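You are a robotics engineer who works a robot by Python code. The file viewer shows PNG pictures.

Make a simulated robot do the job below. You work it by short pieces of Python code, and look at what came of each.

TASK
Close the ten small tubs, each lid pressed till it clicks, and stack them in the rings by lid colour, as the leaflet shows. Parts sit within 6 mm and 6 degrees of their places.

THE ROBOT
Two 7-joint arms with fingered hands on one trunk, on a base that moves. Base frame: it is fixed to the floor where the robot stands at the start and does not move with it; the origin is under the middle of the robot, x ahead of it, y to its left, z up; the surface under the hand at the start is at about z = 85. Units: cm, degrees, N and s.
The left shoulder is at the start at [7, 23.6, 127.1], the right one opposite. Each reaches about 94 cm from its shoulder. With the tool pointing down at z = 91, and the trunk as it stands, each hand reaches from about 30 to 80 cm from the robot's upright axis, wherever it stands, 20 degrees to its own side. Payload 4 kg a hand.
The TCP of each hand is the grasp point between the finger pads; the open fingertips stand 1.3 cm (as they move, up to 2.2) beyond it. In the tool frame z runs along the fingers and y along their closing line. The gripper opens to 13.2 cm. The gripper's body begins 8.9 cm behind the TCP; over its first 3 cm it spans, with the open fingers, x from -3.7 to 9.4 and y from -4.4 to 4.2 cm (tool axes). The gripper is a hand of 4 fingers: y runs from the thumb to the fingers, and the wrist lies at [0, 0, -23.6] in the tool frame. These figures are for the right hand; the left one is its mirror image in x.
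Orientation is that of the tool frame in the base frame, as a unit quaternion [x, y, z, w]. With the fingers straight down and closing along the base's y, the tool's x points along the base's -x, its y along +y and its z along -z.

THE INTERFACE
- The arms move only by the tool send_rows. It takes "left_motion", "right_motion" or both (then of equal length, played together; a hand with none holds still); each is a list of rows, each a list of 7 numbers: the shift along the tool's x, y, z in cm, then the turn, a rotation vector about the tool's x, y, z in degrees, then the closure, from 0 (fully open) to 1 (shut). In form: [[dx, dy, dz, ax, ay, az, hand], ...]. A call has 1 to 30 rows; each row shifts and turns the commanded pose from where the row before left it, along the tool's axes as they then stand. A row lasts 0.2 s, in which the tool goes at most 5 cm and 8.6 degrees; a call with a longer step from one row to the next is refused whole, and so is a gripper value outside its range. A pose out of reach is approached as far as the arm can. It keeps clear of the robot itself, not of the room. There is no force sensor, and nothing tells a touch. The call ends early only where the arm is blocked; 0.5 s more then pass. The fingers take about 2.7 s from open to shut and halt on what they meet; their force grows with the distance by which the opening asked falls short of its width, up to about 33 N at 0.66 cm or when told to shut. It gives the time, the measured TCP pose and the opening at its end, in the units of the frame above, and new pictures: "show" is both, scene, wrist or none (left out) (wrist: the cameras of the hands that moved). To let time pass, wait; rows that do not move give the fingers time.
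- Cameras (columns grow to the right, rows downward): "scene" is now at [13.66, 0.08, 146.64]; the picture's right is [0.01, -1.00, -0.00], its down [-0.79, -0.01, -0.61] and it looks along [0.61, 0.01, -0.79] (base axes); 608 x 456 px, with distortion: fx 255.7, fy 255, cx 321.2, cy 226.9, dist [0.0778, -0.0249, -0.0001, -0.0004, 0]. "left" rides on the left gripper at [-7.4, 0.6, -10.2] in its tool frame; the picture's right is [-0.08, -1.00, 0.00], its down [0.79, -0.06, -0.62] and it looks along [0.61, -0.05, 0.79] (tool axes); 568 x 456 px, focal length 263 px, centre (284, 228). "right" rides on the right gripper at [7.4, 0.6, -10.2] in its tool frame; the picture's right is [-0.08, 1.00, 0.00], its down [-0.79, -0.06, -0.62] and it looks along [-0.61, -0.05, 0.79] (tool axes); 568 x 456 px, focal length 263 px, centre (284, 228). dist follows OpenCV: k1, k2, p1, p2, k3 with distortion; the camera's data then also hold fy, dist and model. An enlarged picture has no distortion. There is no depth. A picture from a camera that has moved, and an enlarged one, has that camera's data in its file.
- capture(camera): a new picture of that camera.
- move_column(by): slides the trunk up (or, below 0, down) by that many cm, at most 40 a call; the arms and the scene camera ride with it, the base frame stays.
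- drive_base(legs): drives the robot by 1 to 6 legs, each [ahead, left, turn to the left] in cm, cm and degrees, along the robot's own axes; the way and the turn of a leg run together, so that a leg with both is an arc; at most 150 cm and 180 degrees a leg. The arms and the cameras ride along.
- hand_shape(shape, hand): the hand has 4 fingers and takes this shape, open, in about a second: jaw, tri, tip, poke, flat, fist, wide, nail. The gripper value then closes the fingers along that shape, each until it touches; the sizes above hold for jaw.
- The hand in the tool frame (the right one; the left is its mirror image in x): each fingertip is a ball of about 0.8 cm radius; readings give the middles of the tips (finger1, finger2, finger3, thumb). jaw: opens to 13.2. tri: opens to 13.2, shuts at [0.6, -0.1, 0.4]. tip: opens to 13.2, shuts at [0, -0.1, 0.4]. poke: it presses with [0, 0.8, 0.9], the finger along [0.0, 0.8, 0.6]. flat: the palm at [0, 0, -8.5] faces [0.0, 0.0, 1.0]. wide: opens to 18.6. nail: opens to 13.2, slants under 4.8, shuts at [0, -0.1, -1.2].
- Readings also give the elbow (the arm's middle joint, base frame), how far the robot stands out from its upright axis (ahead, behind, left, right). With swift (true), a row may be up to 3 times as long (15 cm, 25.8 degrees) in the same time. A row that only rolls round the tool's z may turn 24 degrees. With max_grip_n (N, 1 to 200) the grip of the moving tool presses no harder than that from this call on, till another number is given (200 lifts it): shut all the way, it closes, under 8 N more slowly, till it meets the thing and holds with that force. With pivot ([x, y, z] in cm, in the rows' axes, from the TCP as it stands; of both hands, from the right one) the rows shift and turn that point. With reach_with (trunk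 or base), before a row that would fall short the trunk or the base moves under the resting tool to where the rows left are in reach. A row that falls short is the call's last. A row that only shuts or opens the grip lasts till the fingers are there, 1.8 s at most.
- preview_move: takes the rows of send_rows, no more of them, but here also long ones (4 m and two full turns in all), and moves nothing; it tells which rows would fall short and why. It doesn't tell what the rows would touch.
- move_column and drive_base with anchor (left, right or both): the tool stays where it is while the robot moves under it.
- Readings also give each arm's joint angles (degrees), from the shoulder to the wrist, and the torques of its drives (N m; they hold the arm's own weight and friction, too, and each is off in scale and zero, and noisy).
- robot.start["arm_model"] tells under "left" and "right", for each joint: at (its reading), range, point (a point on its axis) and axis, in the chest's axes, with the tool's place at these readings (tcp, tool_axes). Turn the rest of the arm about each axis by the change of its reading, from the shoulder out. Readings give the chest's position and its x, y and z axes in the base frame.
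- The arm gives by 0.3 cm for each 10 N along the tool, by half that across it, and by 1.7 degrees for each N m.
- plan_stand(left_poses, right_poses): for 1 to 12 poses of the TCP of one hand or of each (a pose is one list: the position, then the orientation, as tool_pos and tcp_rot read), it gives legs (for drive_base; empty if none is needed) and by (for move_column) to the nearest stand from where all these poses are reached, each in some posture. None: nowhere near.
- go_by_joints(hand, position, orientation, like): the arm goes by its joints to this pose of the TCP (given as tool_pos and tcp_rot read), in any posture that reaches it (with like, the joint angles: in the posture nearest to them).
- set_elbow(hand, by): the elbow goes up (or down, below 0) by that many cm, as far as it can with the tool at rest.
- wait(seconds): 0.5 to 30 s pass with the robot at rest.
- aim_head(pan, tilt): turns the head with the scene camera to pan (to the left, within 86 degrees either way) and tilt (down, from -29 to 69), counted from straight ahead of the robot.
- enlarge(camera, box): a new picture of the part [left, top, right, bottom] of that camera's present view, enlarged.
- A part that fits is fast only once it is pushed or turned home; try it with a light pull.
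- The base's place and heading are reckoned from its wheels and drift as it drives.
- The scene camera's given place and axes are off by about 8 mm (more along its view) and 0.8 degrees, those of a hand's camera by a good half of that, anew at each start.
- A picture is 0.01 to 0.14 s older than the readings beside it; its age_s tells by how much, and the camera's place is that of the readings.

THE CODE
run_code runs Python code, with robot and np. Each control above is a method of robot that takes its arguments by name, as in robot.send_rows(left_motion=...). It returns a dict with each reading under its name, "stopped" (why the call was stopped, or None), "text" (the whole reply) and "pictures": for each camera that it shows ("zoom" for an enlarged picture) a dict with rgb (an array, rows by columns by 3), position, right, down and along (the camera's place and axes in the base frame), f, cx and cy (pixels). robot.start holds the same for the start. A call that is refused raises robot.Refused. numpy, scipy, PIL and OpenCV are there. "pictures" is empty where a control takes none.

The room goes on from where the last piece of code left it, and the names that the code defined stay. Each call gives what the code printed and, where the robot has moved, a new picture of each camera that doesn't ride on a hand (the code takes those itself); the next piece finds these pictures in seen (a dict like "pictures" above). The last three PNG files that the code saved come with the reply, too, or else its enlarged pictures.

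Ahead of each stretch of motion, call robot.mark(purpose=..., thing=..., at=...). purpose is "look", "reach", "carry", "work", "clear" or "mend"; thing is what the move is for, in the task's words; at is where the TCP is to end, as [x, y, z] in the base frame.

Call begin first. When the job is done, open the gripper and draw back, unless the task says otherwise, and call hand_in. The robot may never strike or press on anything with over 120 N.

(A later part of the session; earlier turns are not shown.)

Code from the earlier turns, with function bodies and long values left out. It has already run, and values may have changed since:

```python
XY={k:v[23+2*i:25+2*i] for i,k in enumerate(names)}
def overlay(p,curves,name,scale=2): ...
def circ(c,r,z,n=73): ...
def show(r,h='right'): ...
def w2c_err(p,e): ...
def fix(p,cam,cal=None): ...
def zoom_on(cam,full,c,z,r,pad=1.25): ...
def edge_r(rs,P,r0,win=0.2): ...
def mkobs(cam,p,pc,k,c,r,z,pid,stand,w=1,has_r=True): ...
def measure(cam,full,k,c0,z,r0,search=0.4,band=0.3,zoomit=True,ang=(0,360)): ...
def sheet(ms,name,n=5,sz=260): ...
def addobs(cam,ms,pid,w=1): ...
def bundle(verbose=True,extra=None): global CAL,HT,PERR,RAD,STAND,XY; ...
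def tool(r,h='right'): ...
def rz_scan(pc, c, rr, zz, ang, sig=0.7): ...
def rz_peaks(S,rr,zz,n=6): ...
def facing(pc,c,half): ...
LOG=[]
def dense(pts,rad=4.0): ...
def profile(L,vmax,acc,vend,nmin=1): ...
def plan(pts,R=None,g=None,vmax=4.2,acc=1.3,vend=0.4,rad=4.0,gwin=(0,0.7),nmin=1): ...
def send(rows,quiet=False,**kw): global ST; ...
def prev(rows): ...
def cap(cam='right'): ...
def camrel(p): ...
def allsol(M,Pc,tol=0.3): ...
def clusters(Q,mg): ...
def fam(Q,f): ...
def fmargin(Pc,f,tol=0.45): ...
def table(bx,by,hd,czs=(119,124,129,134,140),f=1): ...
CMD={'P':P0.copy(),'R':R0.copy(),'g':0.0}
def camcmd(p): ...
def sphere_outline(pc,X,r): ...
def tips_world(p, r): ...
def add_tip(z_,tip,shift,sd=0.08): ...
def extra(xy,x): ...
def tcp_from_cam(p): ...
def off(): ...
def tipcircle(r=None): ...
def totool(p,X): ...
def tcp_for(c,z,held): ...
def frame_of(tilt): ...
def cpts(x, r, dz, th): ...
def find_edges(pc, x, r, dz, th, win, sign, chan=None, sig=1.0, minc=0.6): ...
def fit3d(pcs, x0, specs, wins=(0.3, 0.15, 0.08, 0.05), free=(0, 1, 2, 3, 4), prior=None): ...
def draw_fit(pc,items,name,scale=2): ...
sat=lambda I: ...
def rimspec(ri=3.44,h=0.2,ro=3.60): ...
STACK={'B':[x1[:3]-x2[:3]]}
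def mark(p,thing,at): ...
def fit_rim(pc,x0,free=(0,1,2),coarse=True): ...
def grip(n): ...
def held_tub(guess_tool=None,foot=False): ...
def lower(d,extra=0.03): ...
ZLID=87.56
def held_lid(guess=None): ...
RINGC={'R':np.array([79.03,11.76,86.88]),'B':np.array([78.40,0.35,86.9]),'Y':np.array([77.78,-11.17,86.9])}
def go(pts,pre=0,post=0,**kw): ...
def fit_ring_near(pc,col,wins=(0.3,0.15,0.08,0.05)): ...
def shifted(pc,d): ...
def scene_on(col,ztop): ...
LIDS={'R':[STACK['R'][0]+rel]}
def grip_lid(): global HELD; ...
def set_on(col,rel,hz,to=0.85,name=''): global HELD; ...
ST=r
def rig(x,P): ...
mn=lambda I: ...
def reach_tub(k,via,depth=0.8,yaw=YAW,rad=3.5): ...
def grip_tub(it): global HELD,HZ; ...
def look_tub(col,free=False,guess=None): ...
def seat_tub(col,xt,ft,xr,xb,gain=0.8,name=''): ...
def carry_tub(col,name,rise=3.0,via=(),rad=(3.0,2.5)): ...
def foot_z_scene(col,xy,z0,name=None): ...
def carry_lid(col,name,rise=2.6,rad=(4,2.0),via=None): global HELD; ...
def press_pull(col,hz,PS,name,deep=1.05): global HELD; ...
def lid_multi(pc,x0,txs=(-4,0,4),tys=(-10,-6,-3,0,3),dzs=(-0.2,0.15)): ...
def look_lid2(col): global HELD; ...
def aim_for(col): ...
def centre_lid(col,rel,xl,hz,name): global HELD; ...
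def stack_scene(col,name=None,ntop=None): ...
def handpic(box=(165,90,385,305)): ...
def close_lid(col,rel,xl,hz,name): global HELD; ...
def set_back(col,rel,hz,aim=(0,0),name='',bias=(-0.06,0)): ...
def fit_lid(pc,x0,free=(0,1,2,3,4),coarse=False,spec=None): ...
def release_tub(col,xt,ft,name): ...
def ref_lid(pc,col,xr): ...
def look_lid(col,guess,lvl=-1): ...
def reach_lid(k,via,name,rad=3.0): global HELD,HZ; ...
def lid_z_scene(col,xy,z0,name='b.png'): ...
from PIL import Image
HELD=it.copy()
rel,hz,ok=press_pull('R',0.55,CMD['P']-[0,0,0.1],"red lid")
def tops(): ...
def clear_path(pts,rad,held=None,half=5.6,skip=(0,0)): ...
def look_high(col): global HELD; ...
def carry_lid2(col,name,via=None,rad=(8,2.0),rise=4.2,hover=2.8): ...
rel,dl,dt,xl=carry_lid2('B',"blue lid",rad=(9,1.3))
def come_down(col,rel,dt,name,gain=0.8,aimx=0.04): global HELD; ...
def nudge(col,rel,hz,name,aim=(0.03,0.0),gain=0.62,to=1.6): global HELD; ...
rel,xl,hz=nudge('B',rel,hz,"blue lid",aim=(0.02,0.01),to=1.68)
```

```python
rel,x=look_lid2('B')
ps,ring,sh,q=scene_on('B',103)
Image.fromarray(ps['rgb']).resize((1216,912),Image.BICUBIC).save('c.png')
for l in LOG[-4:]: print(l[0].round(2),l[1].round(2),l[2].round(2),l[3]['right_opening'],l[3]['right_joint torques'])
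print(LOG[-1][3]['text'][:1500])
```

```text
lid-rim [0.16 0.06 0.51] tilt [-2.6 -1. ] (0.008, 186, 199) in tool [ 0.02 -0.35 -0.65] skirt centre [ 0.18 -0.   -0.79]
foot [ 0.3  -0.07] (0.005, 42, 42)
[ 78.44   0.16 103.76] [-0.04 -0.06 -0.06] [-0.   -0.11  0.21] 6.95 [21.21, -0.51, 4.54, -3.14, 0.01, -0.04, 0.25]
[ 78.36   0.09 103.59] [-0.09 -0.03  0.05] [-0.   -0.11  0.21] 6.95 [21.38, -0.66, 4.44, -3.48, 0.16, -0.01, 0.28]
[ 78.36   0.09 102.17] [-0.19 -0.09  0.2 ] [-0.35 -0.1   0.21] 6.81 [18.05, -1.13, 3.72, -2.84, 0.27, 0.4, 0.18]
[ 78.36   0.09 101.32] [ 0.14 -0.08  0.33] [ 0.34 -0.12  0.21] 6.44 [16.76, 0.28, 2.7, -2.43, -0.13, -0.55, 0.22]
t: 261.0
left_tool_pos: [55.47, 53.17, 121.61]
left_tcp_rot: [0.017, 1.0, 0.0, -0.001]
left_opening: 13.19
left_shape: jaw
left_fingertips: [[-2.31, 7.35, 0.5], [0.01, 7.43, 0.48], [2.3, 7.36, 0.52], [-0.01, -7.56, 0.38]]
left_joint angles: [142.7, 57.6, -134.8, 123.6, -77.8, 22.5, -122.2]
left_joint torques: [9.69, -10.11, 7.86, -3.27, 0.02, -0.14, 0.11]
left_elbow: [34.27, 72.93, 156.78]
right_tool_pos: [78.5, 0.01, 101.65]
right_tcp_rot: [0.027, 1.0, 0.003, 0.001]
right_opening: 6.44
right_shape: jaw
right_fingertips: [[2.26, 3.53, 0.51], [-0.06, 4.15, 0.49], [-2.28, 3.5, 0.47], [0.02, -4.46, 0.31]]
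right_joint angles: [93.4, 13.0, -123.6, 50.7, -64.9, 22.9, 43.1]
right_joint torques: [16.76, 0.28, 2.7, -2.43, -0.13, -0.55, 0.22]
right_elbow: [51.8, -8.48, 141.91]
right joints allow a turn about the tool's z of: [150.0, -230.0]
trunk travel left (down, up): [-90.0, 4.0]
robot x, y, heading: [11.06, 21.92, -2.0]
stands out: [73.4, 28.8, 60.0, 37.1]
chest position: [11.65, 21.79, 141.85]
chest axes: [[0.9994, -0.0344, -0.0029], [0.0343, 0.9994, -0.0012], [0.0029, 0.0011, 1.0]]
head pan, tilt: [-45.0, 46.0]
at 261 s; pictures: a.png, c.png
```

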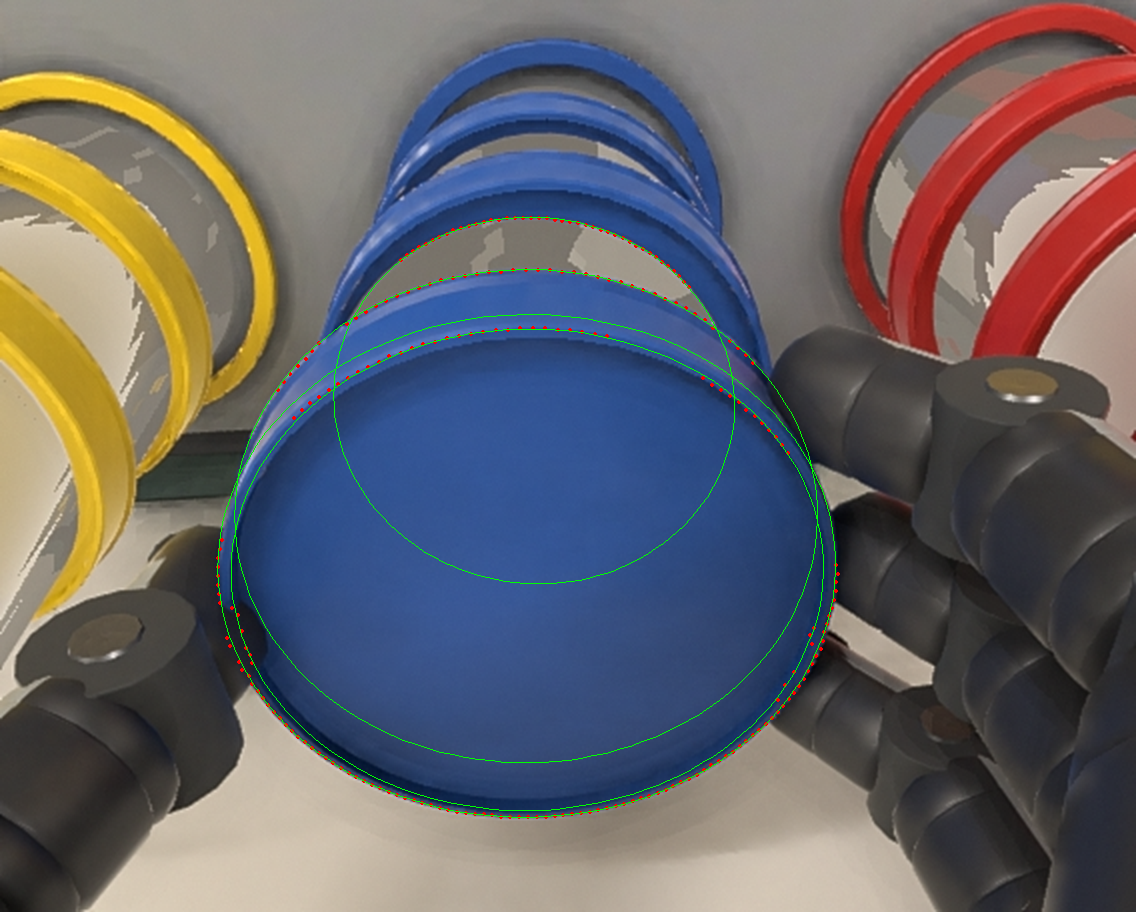

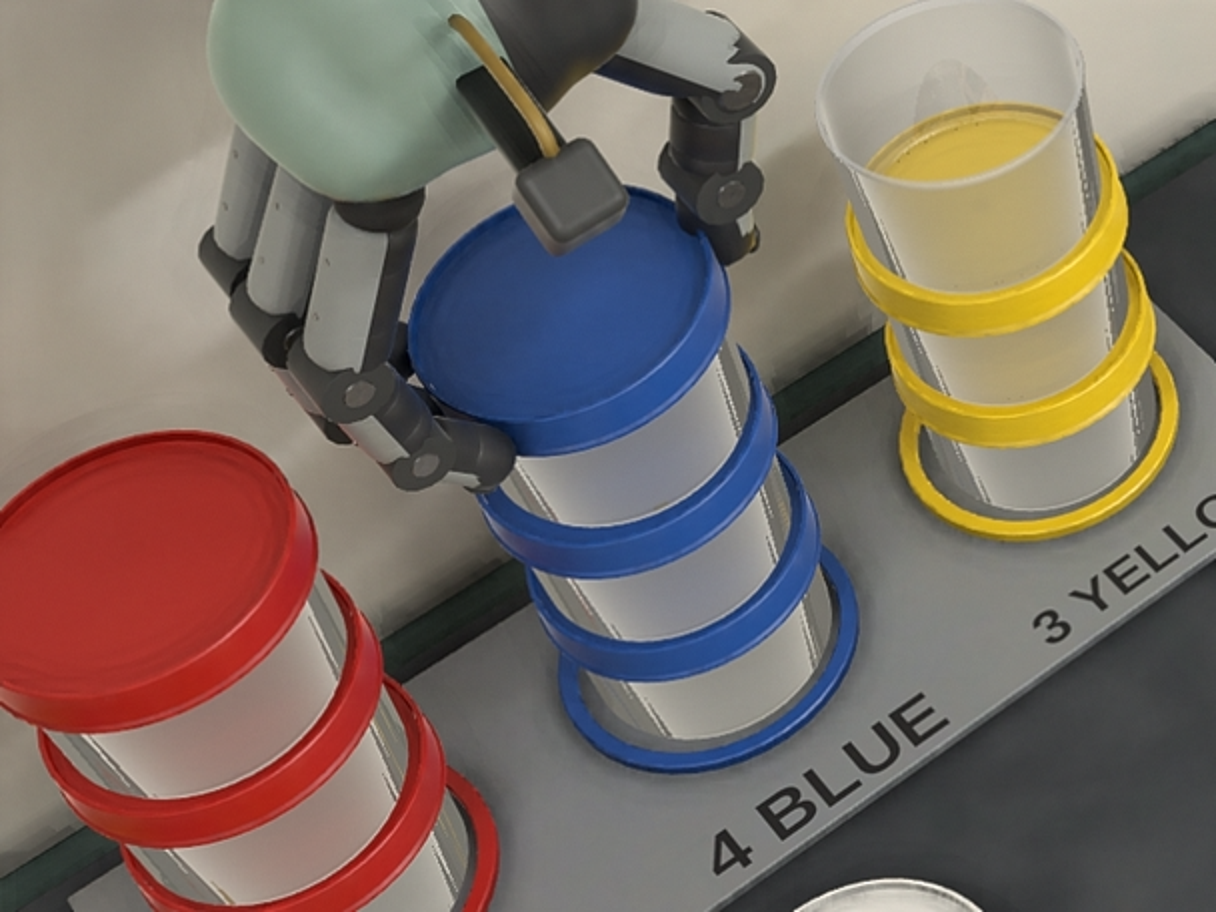

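```python
P0=CMD['P'].copy(); tg=np.r_[P0[0]+0.10,P0[1]+0.03,102.3]
mark("mend","take the blue lid higher on its skirt",tg)
send([[0,0,0,0,0,0,0.36]],max_grip_n=8)
send(plan([tg],vmax=0.5,vend=0.2))
rel,it,xl,hz=look_lid('B',np.r_[0.05,-0.3,-0.05])
```

```text
t 262.5 n 1 cmd [ 78.36   0.09 101.32] err [-0.01 -0.19 -0.09] [-0.12 -0.11  0.21] open 8.44 tips [[2.29, 4.98, 0.48], [0.06, 5.03, 0.44], [-2.37, 5.0, 0.49], [0.01, -5.38, 0.39]] J [93.1, 12.9, -123.7, 50.9, -64.9, 22.5, 43.3] tq [21.38, -0.4, 4.26, -3.2, 0.08, 0.03, 0.25]
t 263.6 n 3 cmd [ 78.46   0.12 102.3 ] err [ 0.07 -0.11 -0.02] [-0.12 -0.11  0.21] open 8.45 tips [[2.29, 4.98, 0.48], [0.06, 5.03, 0.44], [-2.37, 5.0, 0.49], [-0.05, -5.16, 0.37]] J [94.1, 13.2, -123.4, 51.5, -65.7, 22.6, 43.3] tq [20.73, -1.41, 4.18, -3.69, 0.01, 0.14, 0.21]
hand: lid-rim [ 0.2  -0.03  0.55] tilt [-0.2  0.1] in tool [ 0.06 -0.45 -0.2 ] (0.008, 183, 193) (0.006, 67, 67) lid below moved [ 0.08 -0.06] (0.007, 37, 37) off [ 0.03  0.08 -0.13]
scene: lid top above rim (all, near, far) [0.51 0.5  0.5 ] ((0.024, 67, 106), np.float64(0.14))
at 264 s; pictures: scene, a.png, b.png
```

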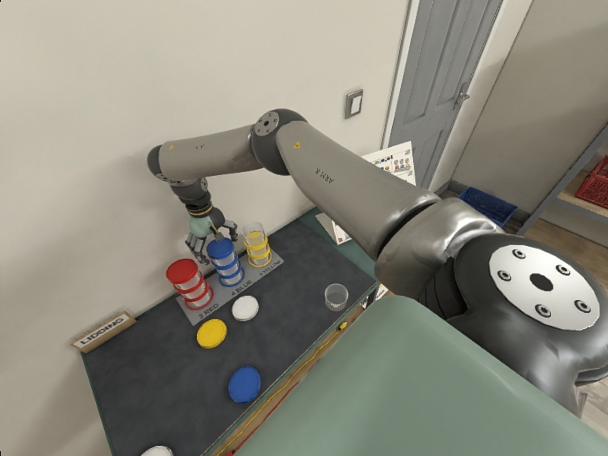

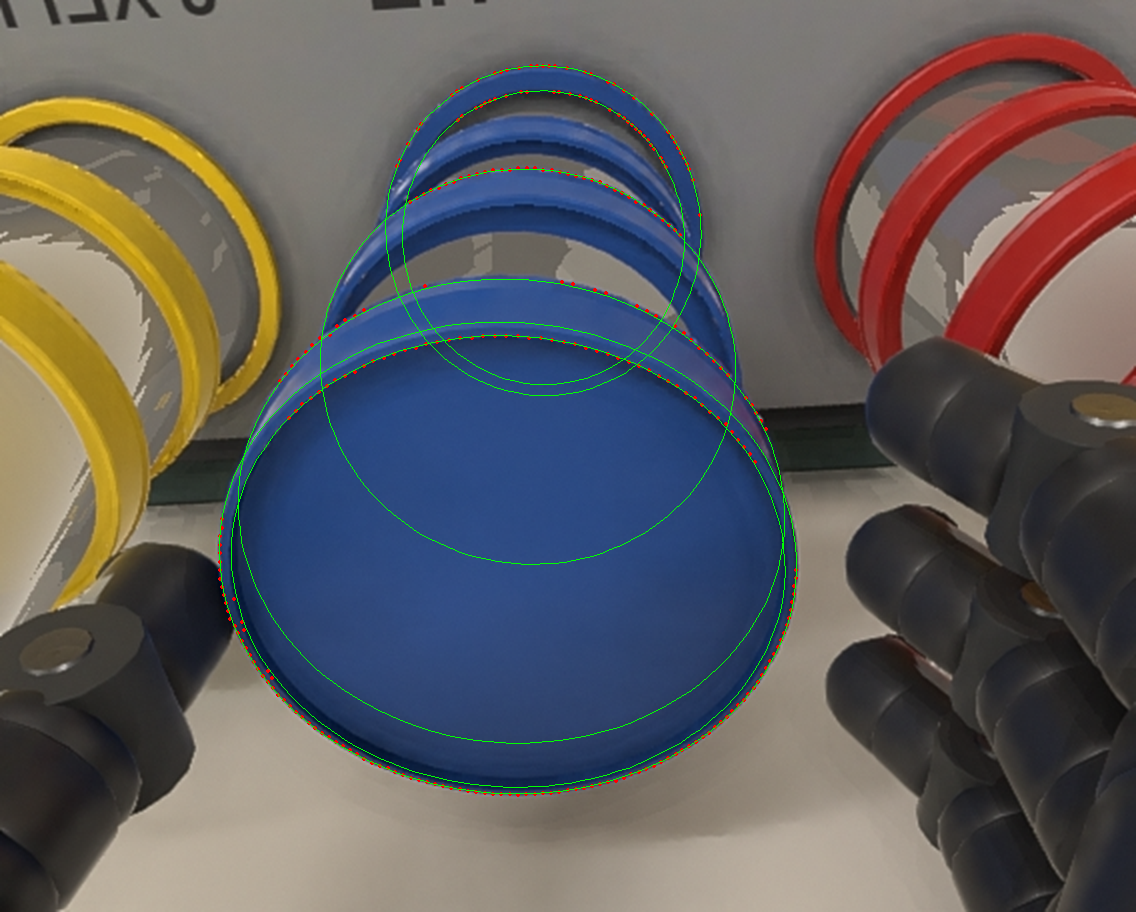

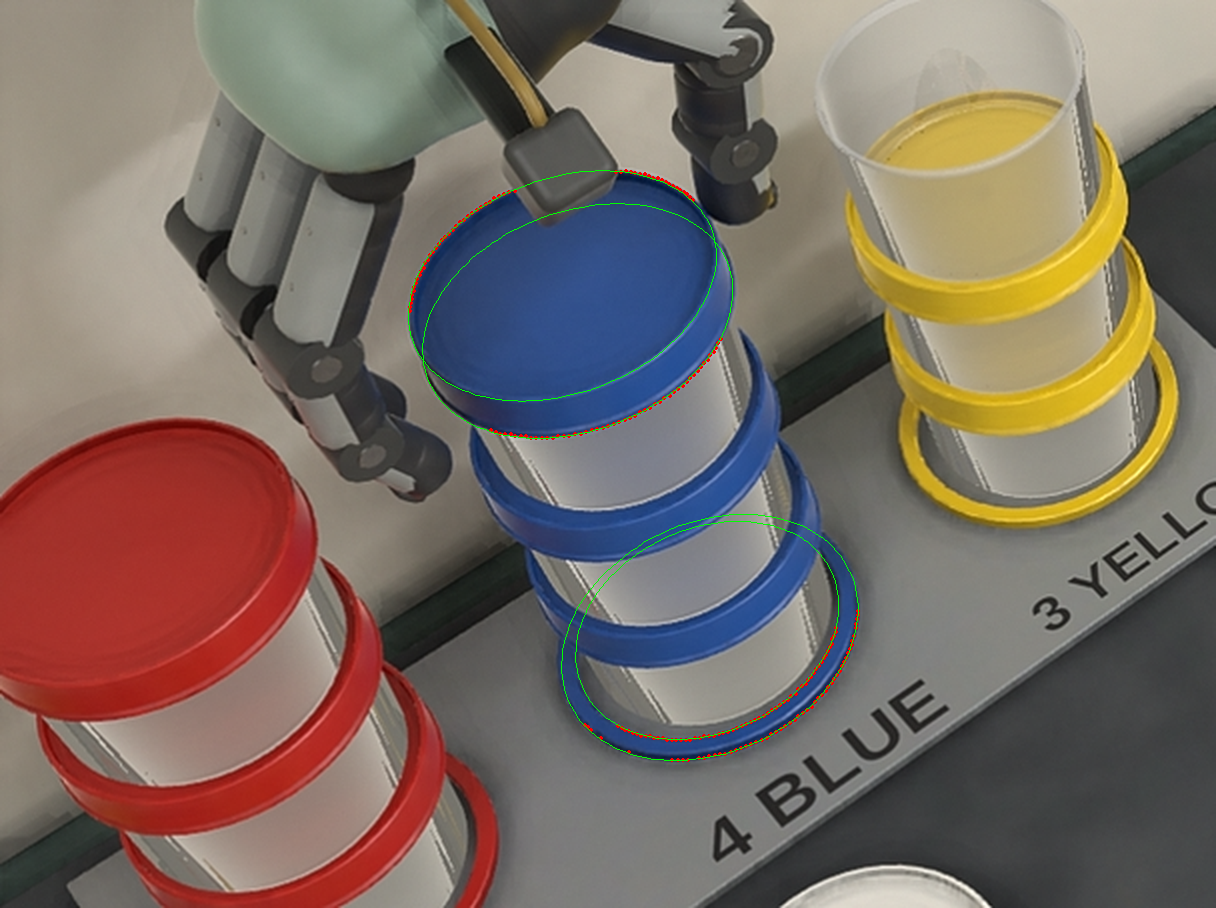

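```python
def press_pull(col,hz,PS,name,deep=1.0,gn=21):
    global HELD
    rim=RINGC[col]+STACK[col][-1]
    mark("work","press the "+name+" till it clicks",PS-[0,0,deep])
    send([[0,0,0,0,0,0,1.0]]*2+plan([PS-[0,0,deep]],vmax=0.3,vend=0.15),max_grip_n=gn)
    rel,HELD,xl,hz=look_lid(col,HELD); f0=foot_z_scene(col,rim[:2]+rel[:2],rim[2]-4.73); print('foot pressed',round(f0[0]-rim[2],2),f0[1])
    assert np.abs(xl[3:]).max()<2 and hz<0.7 and ST['right_opening']>6.3 and HELD[2]>-0.55,'check the lid'
    h0=hz
    mark("work","light pull on the "+name,PS+[0,0,0.6])
    send(plan([PS+[0,0,0.6]],vmax=0.6,vend=0.2))
    rel,HELD,xl,hz=look_lid(col,HELD); f1=foot_z_scene(col,rim[:2]+rel[:2],f0[0]+hz-h0,'c.png')
    print('lid rose',round(hz-h0,2),'foot rose',round(f1[0]-f0[0],2),f1[1])
    return rel,hz,(hz-h0>0.3 and abs(f1[0]-f0[0]-(hz-h0))<0.17 and f1[1][1]>20)
tg=CMD['P']+[0,-0.08,0.07]; mark("reach","blue lid",tg)
send(plan([tg],vmax=0.3,nmin=1)+[[0,0,0,0,0,0,1.0]],max_grip_n=8)
rel,HELD,xl,hz=look_lid('B',np.r_[0.05,-0.3,-0.12])
assert np.abs(xl[3:]).max()<2 and -0.3<HELD[2]<0.05
rel,hz,ok=press_pull('B',0.55,CMD['P']-[0,0,0.12],"blue lid"); print(ok)
```

```text
t 264.9 n 2 cmd [ 78.46   0.04 102.37] err [-0.1  -0.09 -0.12] [-0.12 -0.11  0.21] open 7.09 tips [[2.33, 3.79, 0.44], [0.12, 4.51, 0.5], [-2.29, 3.78, 0.42], [-0.04, -4.99, 0.42]] J [94.2, 13.3, -123.3, 51.7, -65.7, 22.6, 43.3] tq [20.96, -1.16, 4.19, -3.55, 0.07, 0.04, 0.24]
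hand: lid-rim [ 0.18 -0.07  0.53] tilt [ 0.3 -0. ] in tool [ 0.03 -0.39 -0.15] (0.008, 188, 191) (0.007, 73, 73) lid below moved [ 0.05 -0.11] (0.008, 35, 37) off [-0.01 -0.05 -0.18]
scene: lid top above rim (all, near, far) [0.51 0.51 0.5 ] ((0.019, 80, 107), np.float64(0.17))
t 266.5 n 6 cmd [ 78.46   0.04 101.25] err [-0.09 -0.02  0.84] [-0.01 -0.46  0.09] open 6.69 tips [[2.3, 3.69, 0.48], [0.01, 4.26, 0.45], [-2.3, 3.58, 0.5], [0.01, -4.69, 0.26]] J [93.6, 13.0, -123.4, 50.8, -65.4, 22.5, 43.1] tq [12.35, -1.36, 2.22, -1.51, 0.25, 0.05, 0.22]
hand: lid-rim [0.21 0.08 0.39] tilt [-0.1  0. ] in tool [ 0.02 -0.25 -0.25] (0.009, 185, 188) (0.007, 74, 74) lid below moved [ 0.03 -0.04] (0.018, 33, 37) off [-0.07  0.04  0.71]
scene: lid top above rim (all, near, far) [0.52 0.51 0.52] ((0.01, 90, 101), np.float64(0.05))
foot pressed -4.76 (0.012, 34, 36)
t 267.5 n 3 cmd [ 78.46   0.04 102.85] err [-0.07  0.07 -0.08] [0.   0.   0.21] open 6.7 tips [[2.3, 3.69, 0.48], [0.01, 4.26, 0.45], [-2.3, 3.58, 0.5], [0.01, -4.69, 0.26]] J [94.8, 13.4, -124.1, 52.4, -65.2, 23.1, 44.0] tq [21.1, -1.12, 4.28, -4.01, 0.04, 0.18, 0.19]
hand: lid-rim [0.17 0.09 1.16] tilt [-0.1  0.2] in tool [ 0.03 -0.24 -0.18] (0.008, 188, 188) (0.001, 31, 31) lid below moved [ 0.07 -0.05] (0.009, 38, 39) off [-0.19 -0.12 -0.06]
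scene: lid top above rim (all, near, far) [1.1  1.11 1.1 ] ((0.015, 80, 104), np.float64(0.16))
lid rose 0.58 foot rose 0.68 (0.013, 33, 36)
True
at 268 s; pictures: scene, a.png, b.png, c.png
```

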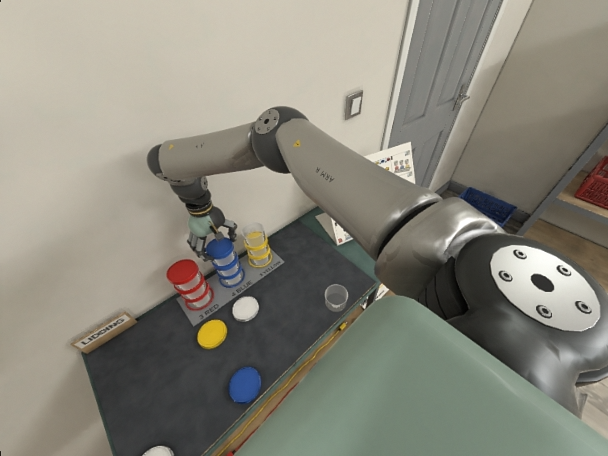

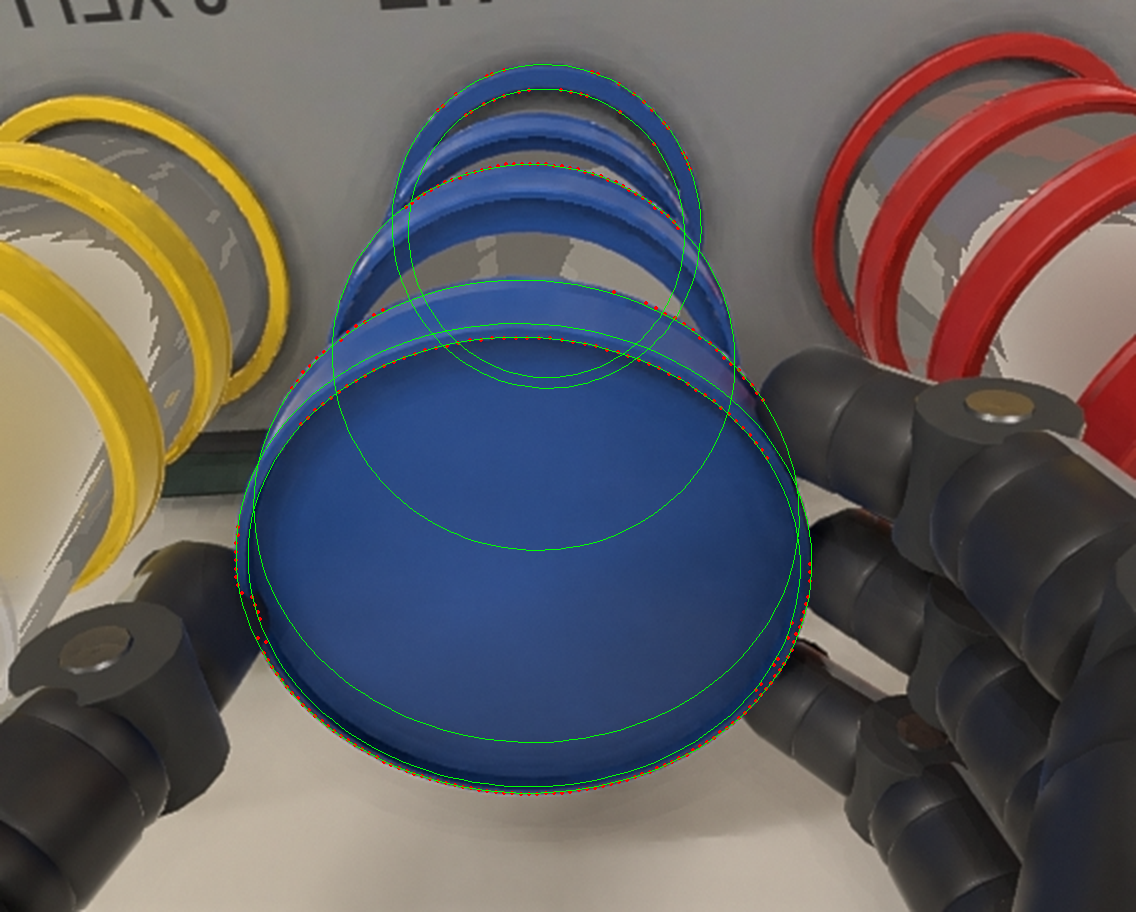

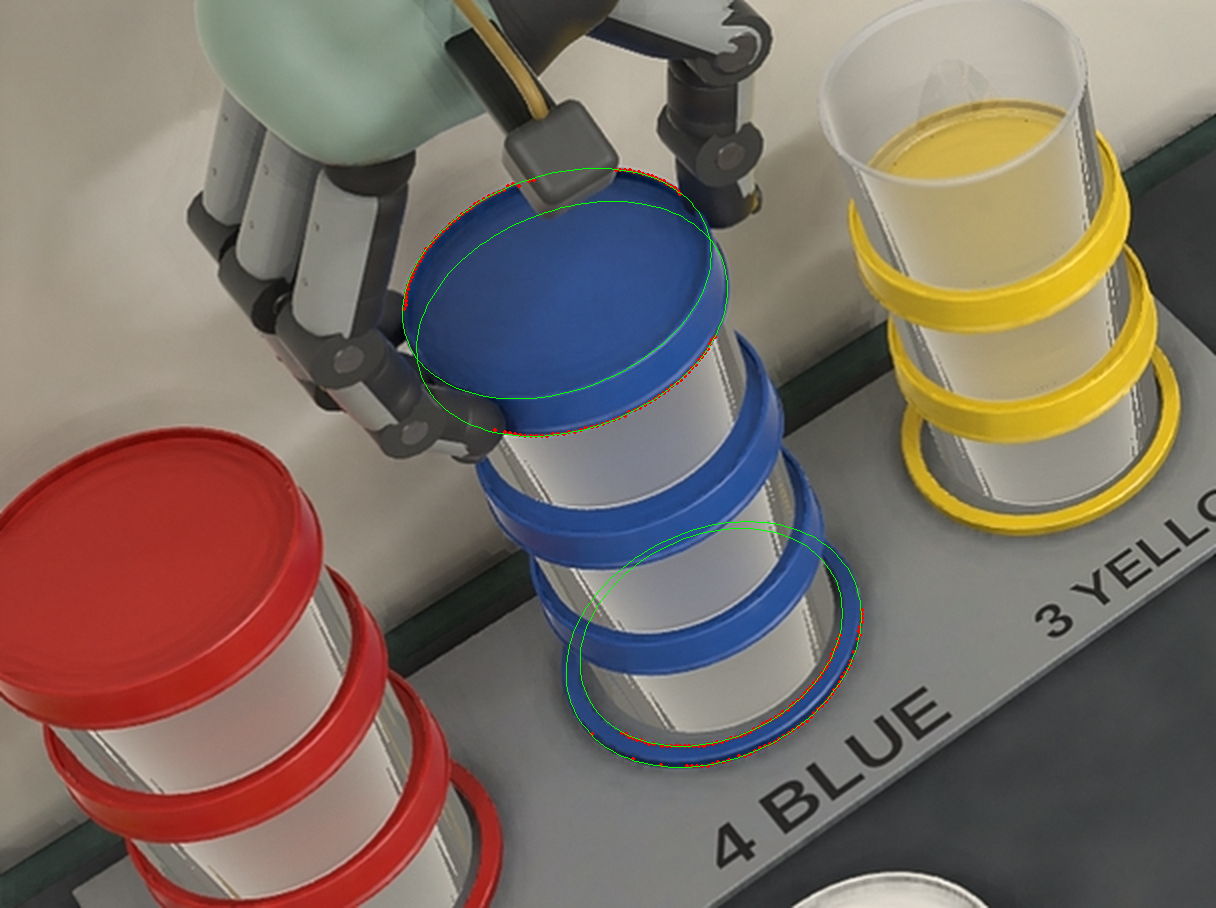

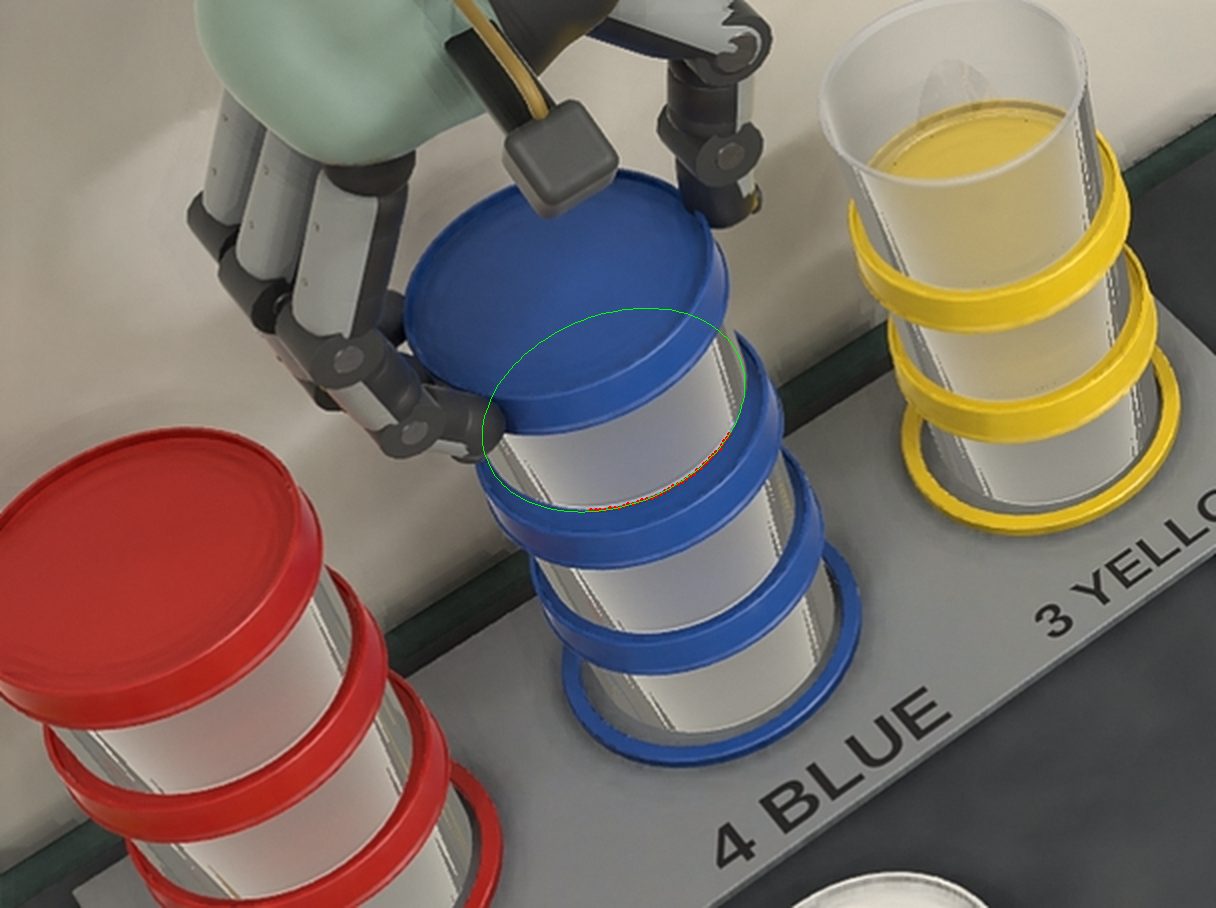

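```python
h=set_back('B',rel,hz,aim=(-0.05,-0.07),name="closed blue tub",bias=(-0.02,0))
LIDS['B'][-1][2]=15.36
ps=stack_scene('B','b.png')
assert 0.4<h<0.66
P0=CMD['P'].copy(); tg=np.r_[XY['Y1'],ZLID]
via=[P0+[0,0,4.2],np.array([69.5,7.0,105.6])]; rad=[2.0,5.0,4.0]
cl=clear_path(via+[tg+[0,0,6],tg],rad,skip=(2.5,0)); print(cl,tops())
assert min(v[0] for v in cl.values())>1.2
reach_lid('Y1',via,"yellow lid",rad=rad)
grip_lid()
```

```text
set back by [-0.05  0.   -0.72]
t 270.4 n 1 cmd [ 78.4    0.04 102.13] err [-0.1  -0.19 -0.11] [0.   0.   0.21] open 9.34 tips [[2.32, 5.5, 0.58], [-0.05, 5.52, 0.51], [-2.31, 5.51, 0.48], [0.05, -5.73, 0.29]] J [93.9, 13.2, -124.2, 51.9, -64.7, 22.8, 43.9] tq [21.09, -0.93, 4.15, -3.91, 0.1, 0.09, 0.23]
hand: lid-rim [ 0.12 -0.02  0.34] tilt [-0.  -0.1] in tool [ 0.03 -0.27 -0.36] (0.007, 177, 187) (0.007, 66, 66) lid below moved [ 0.04 -0.06] (0.012, 32, 34) off [-0.1  -0.1  -0.34]
scene: lid top above rim (all, near, far) [0.49 0.49 0.5 ] ((0.012, 102, 105), np.float64(0.13))
closed at [-0.04 -0.18 15.41] height 0.49 tilt [-0.  -0.1]
B 0 z 5.22 xy at nominal z [0.02, -0.16] foot z 0.02 lid-foot 5.19 (0.009, 62, 69)
B 1 z 10.36 xy at nominal z [-0.01, -0.15] foot z 5.16 lid-foot 5.21 (0.017, 52, 74)
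B near/far 15.53 15.54
B 2 z 15.54 xy at nominal z [0.11, -0.24] foot z 10.18 lid-foot 5.36 (0.016, 107, 133)
{'R': (1.89, [78.4, 0.1, 104.9], 1), 'B': (1.86, [78.4, 0.1, 104.9], 3), 'Y': (2.51, [78.4, 0.1, 104.9], 3)} {'R': np.float64(102.23635086316008), 'B': np.float64(102.26), 'Y': np.float64(101.75551531751978)}
t 273.8 n 12 cmd [65.75 14.94 87.56] err [-0.04 -0.22  0.02] [0.   0.   0.21] open 9.35 tips [[2.32, 5.5, 0.58], [-0.05, 5.52, 0.51], [-2.31, 5.51, 0.48], [0.05, -5.73, 0.29]] J [79.7, 6.7, -120.3, 68.5, -56.9, 1.0, 66.1] tq [18.25, -1.93, 5.15, -0.67, 0.0, 0.17, 0.25]
lid on mat [65.7  14.71 87.68 -0.26  0.13] (0.008, 258, 270) in tool [-0.01 -0.14 -0.02] off [-0.06 -0.09  0.1 ]
t 275.3 n 1 cmd [65.75 14.94 87.56] err [-0.06 -0.2   0.02] [0.   0.   0.21] open 7.08 tips [[2.33, 3.86, 0.54], [-0.04, 4.4, 0.49], [-2.26, 3.67, 0.48], [0.03, -5.14, 0.37]] J [79.7, 6.7, -120.3, 68.5, -56.9, 1.0, 66.2] tq [18.41, -1.79, 5.01, -0.87, 0.04, 0.07, 0.25]
tipcircle (array([ 0.21, -0.38,  4.76]), array([-0.02,  0.03, -0.02,  0.  ]))
held lid [65.66 14.51 87.61 -0.31 -0.01] (0.01, 249, 269) in tool [ 0.   -0.35  0.05] tips [ 0.21 -0.38  4.76]
at 275 s; pictures: scene, a.png, b.png, c.png
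```

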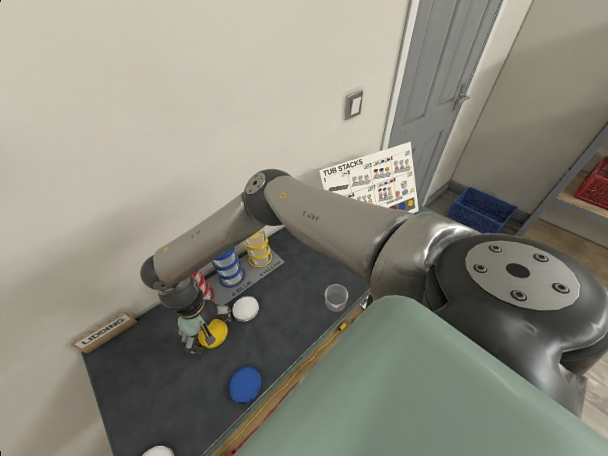

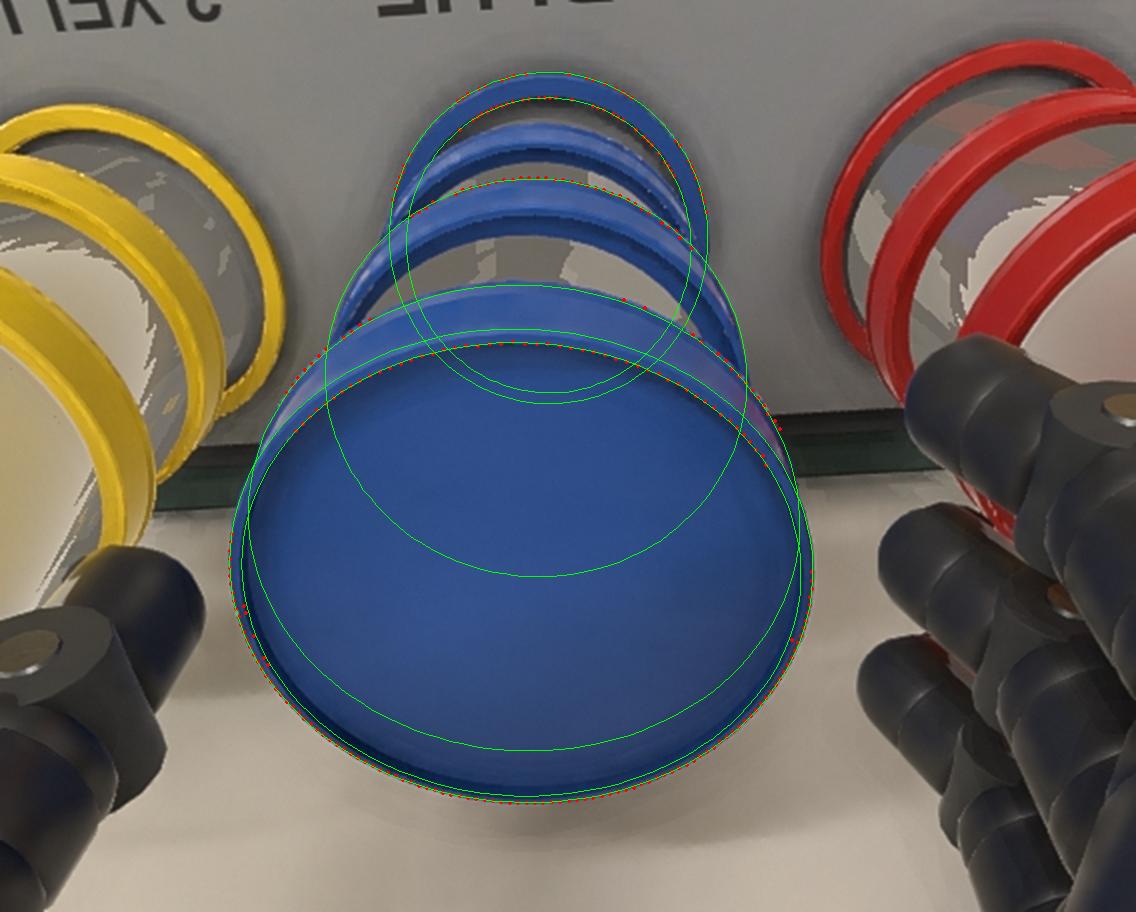

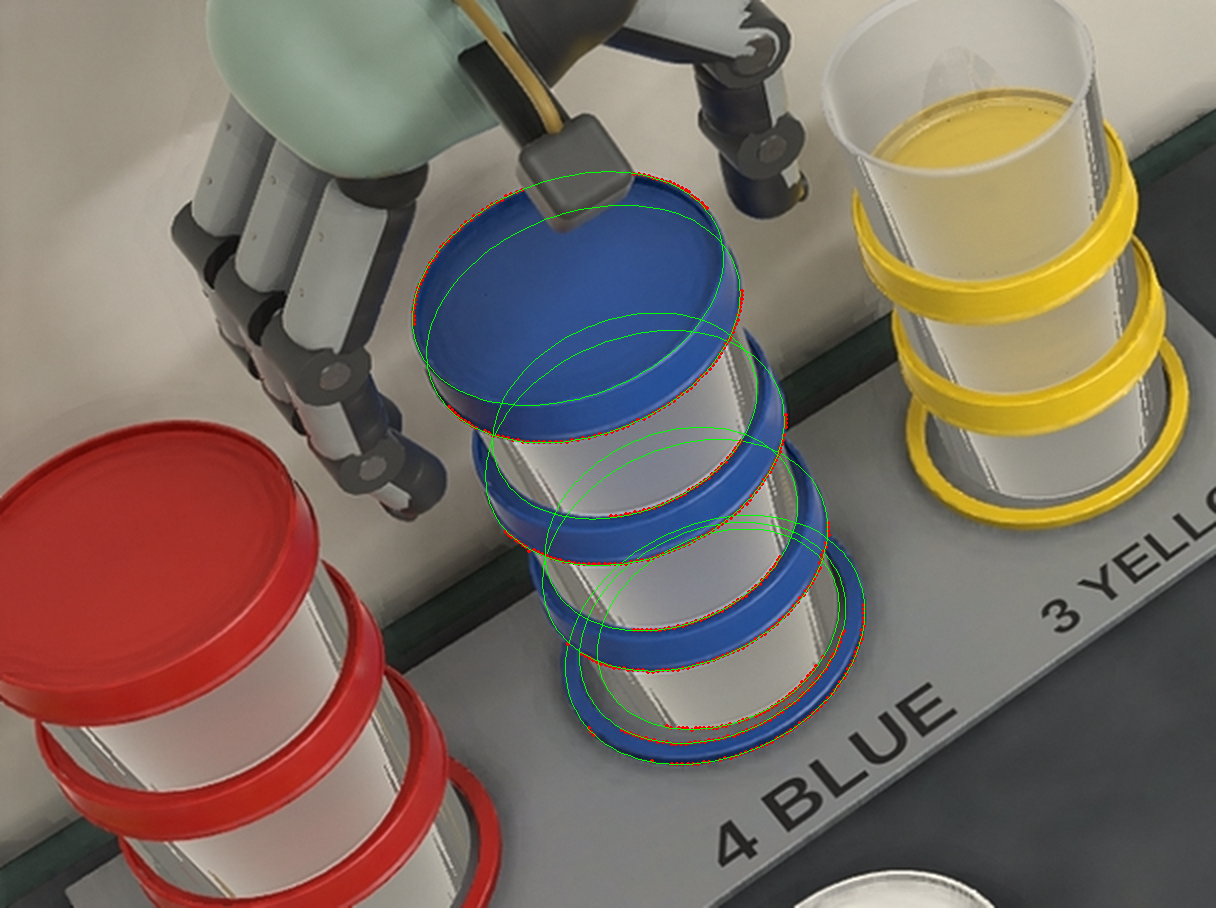

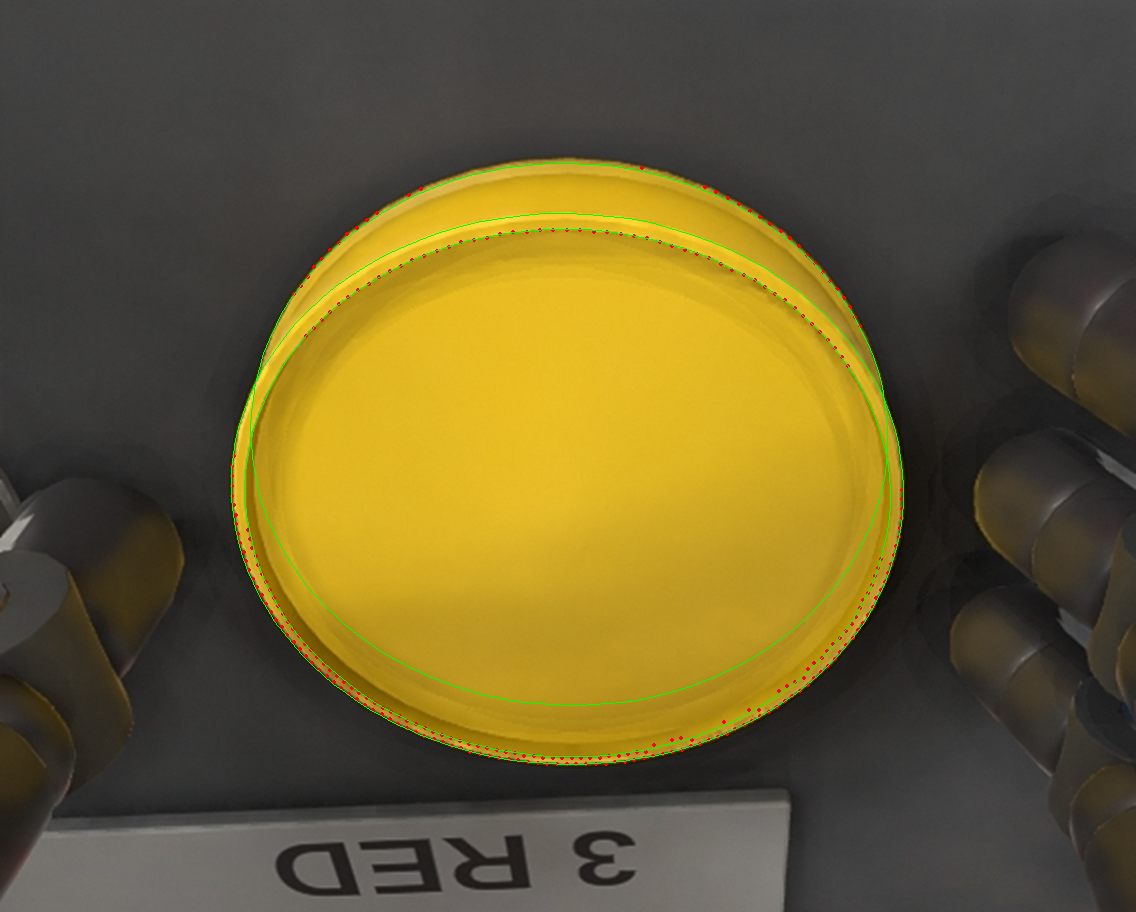

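```python
rel,dl,dt,xl=carry_lid2('Y',"yellow lid",rad=(11,1.3))
```

```text
{'R': (4.38, [70.3, 4.9, 107.3], 0), 'B': (3.24, [77.7, -11.3, 105.9], 1), 'Y': (2.89, [77.7, -11.3, 105.9], 11)}
t 279.7 n 17 cmd [ 77.66 -11.35 105.89] err [-0.17 -0.27 -0.05] [0.   0.   0.21] open 6.83 tips [[2.3, 3.59, 0.53], [-0.02, 4.28, 0.44], [-2.28, 3.64, 0.46], [0.03, -4.88, 0.33]] J [99.4, 25.1, -126.3, 55.6, -66.9, 24.7, 34.1] tq [20.44, -1.22, 4.49, -3.27, 0.17, -0.03, 0.27]
lid rel recorded rim [-0.07 -0.22  4.01] tilt [ 0.1 -0.6] (0.008, 210, 210) in tool [ 0.02 -0.36  0.13] | lid below [ 0.01 -0.01] (0.006, 33, 34) | rim now (inner) [-0.01 -0.  ] (0.008, 34, 34) (outer) [-0.   -0.01] (0.007, 40, 40) off [ 0.02 -0.04  0.  ]
at 280 s; pictures: scene, a.png
```

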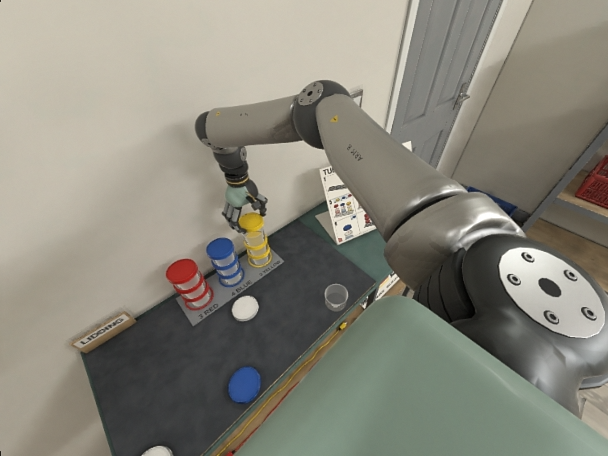

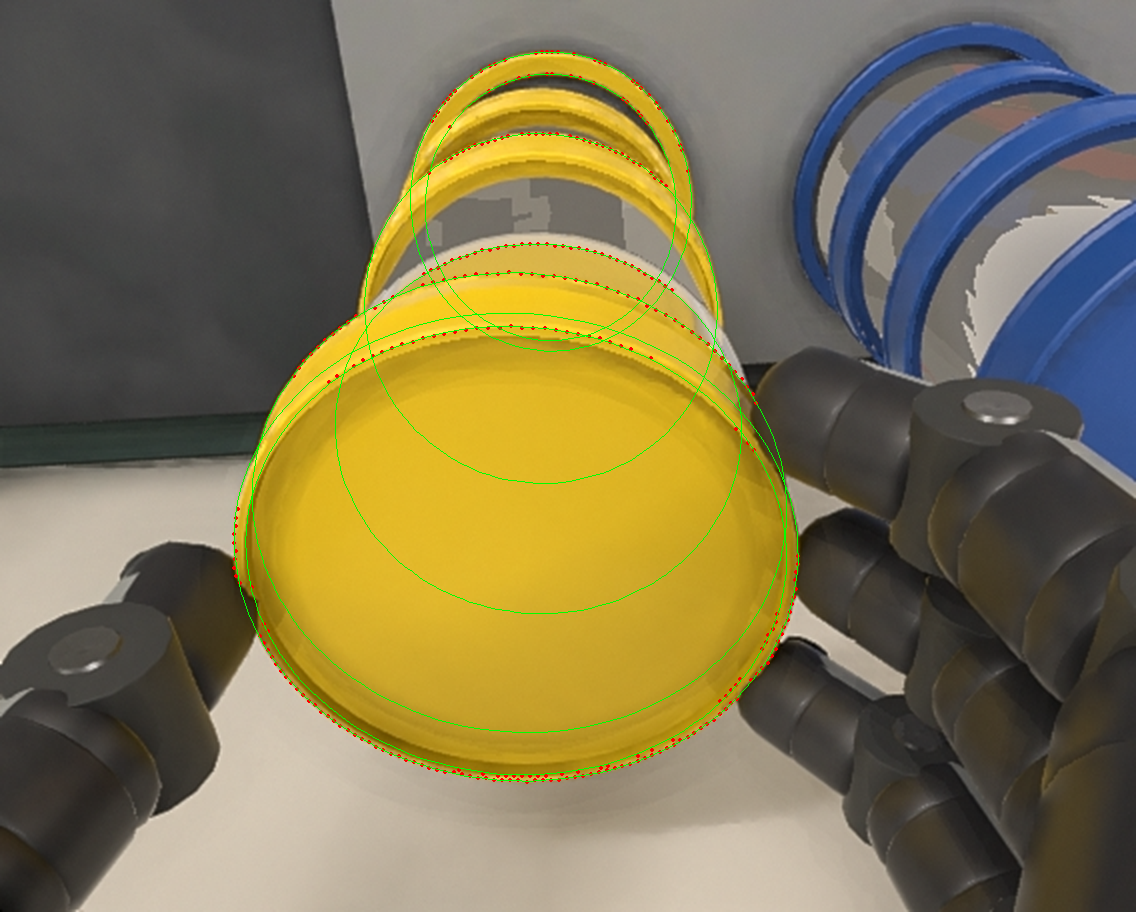

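```python
d=np.array([-0.01,0.11,-(rel[2]-1.70)]); mark("carry","yellow lid",CMD['P']+d)
send(plan([CMD['P']+d],vmax=0.9,vend=0.2))
rel,HELD,xl,hz=look_lid('Y',HELD)
```

```text
t 280.7 n 3 cmd [ 77.65 -11.24 103.58] err [-0.04 -0.17 -0.12] [0.   0.11 0.21] open 6.83 tips [[2.3, 3.59, 0.53], [-0.02, 4.28, 0.44], [-2.28, 3.64, 0.46], [0.03, -4.88, 0.33]] J [96.6, 24.2, -126.2, 53.7, -65.2, 24.1, 34.1] tq [20.53, -0.77, 4.48, -3.48, 0.2, -0.06, 0.26]
hand: lid-rim [0.02 0.04 1.52] tilt [-0.  -0.6] in tool [ 0.02 -0.36  0.14] (0.008, 209, 213) (0.001, 45, 45) lid below moved [-0.02 -0.01] (0.01, 32, 35) off [-0.01 -0.26 -0.18]
scene: lid top above rim (all, near, far) [1.73 1.81 1.71] ((0.022, 58, 108), np.float64(0.05))
at 281 s; pictures: scene, a.png, b.png
```

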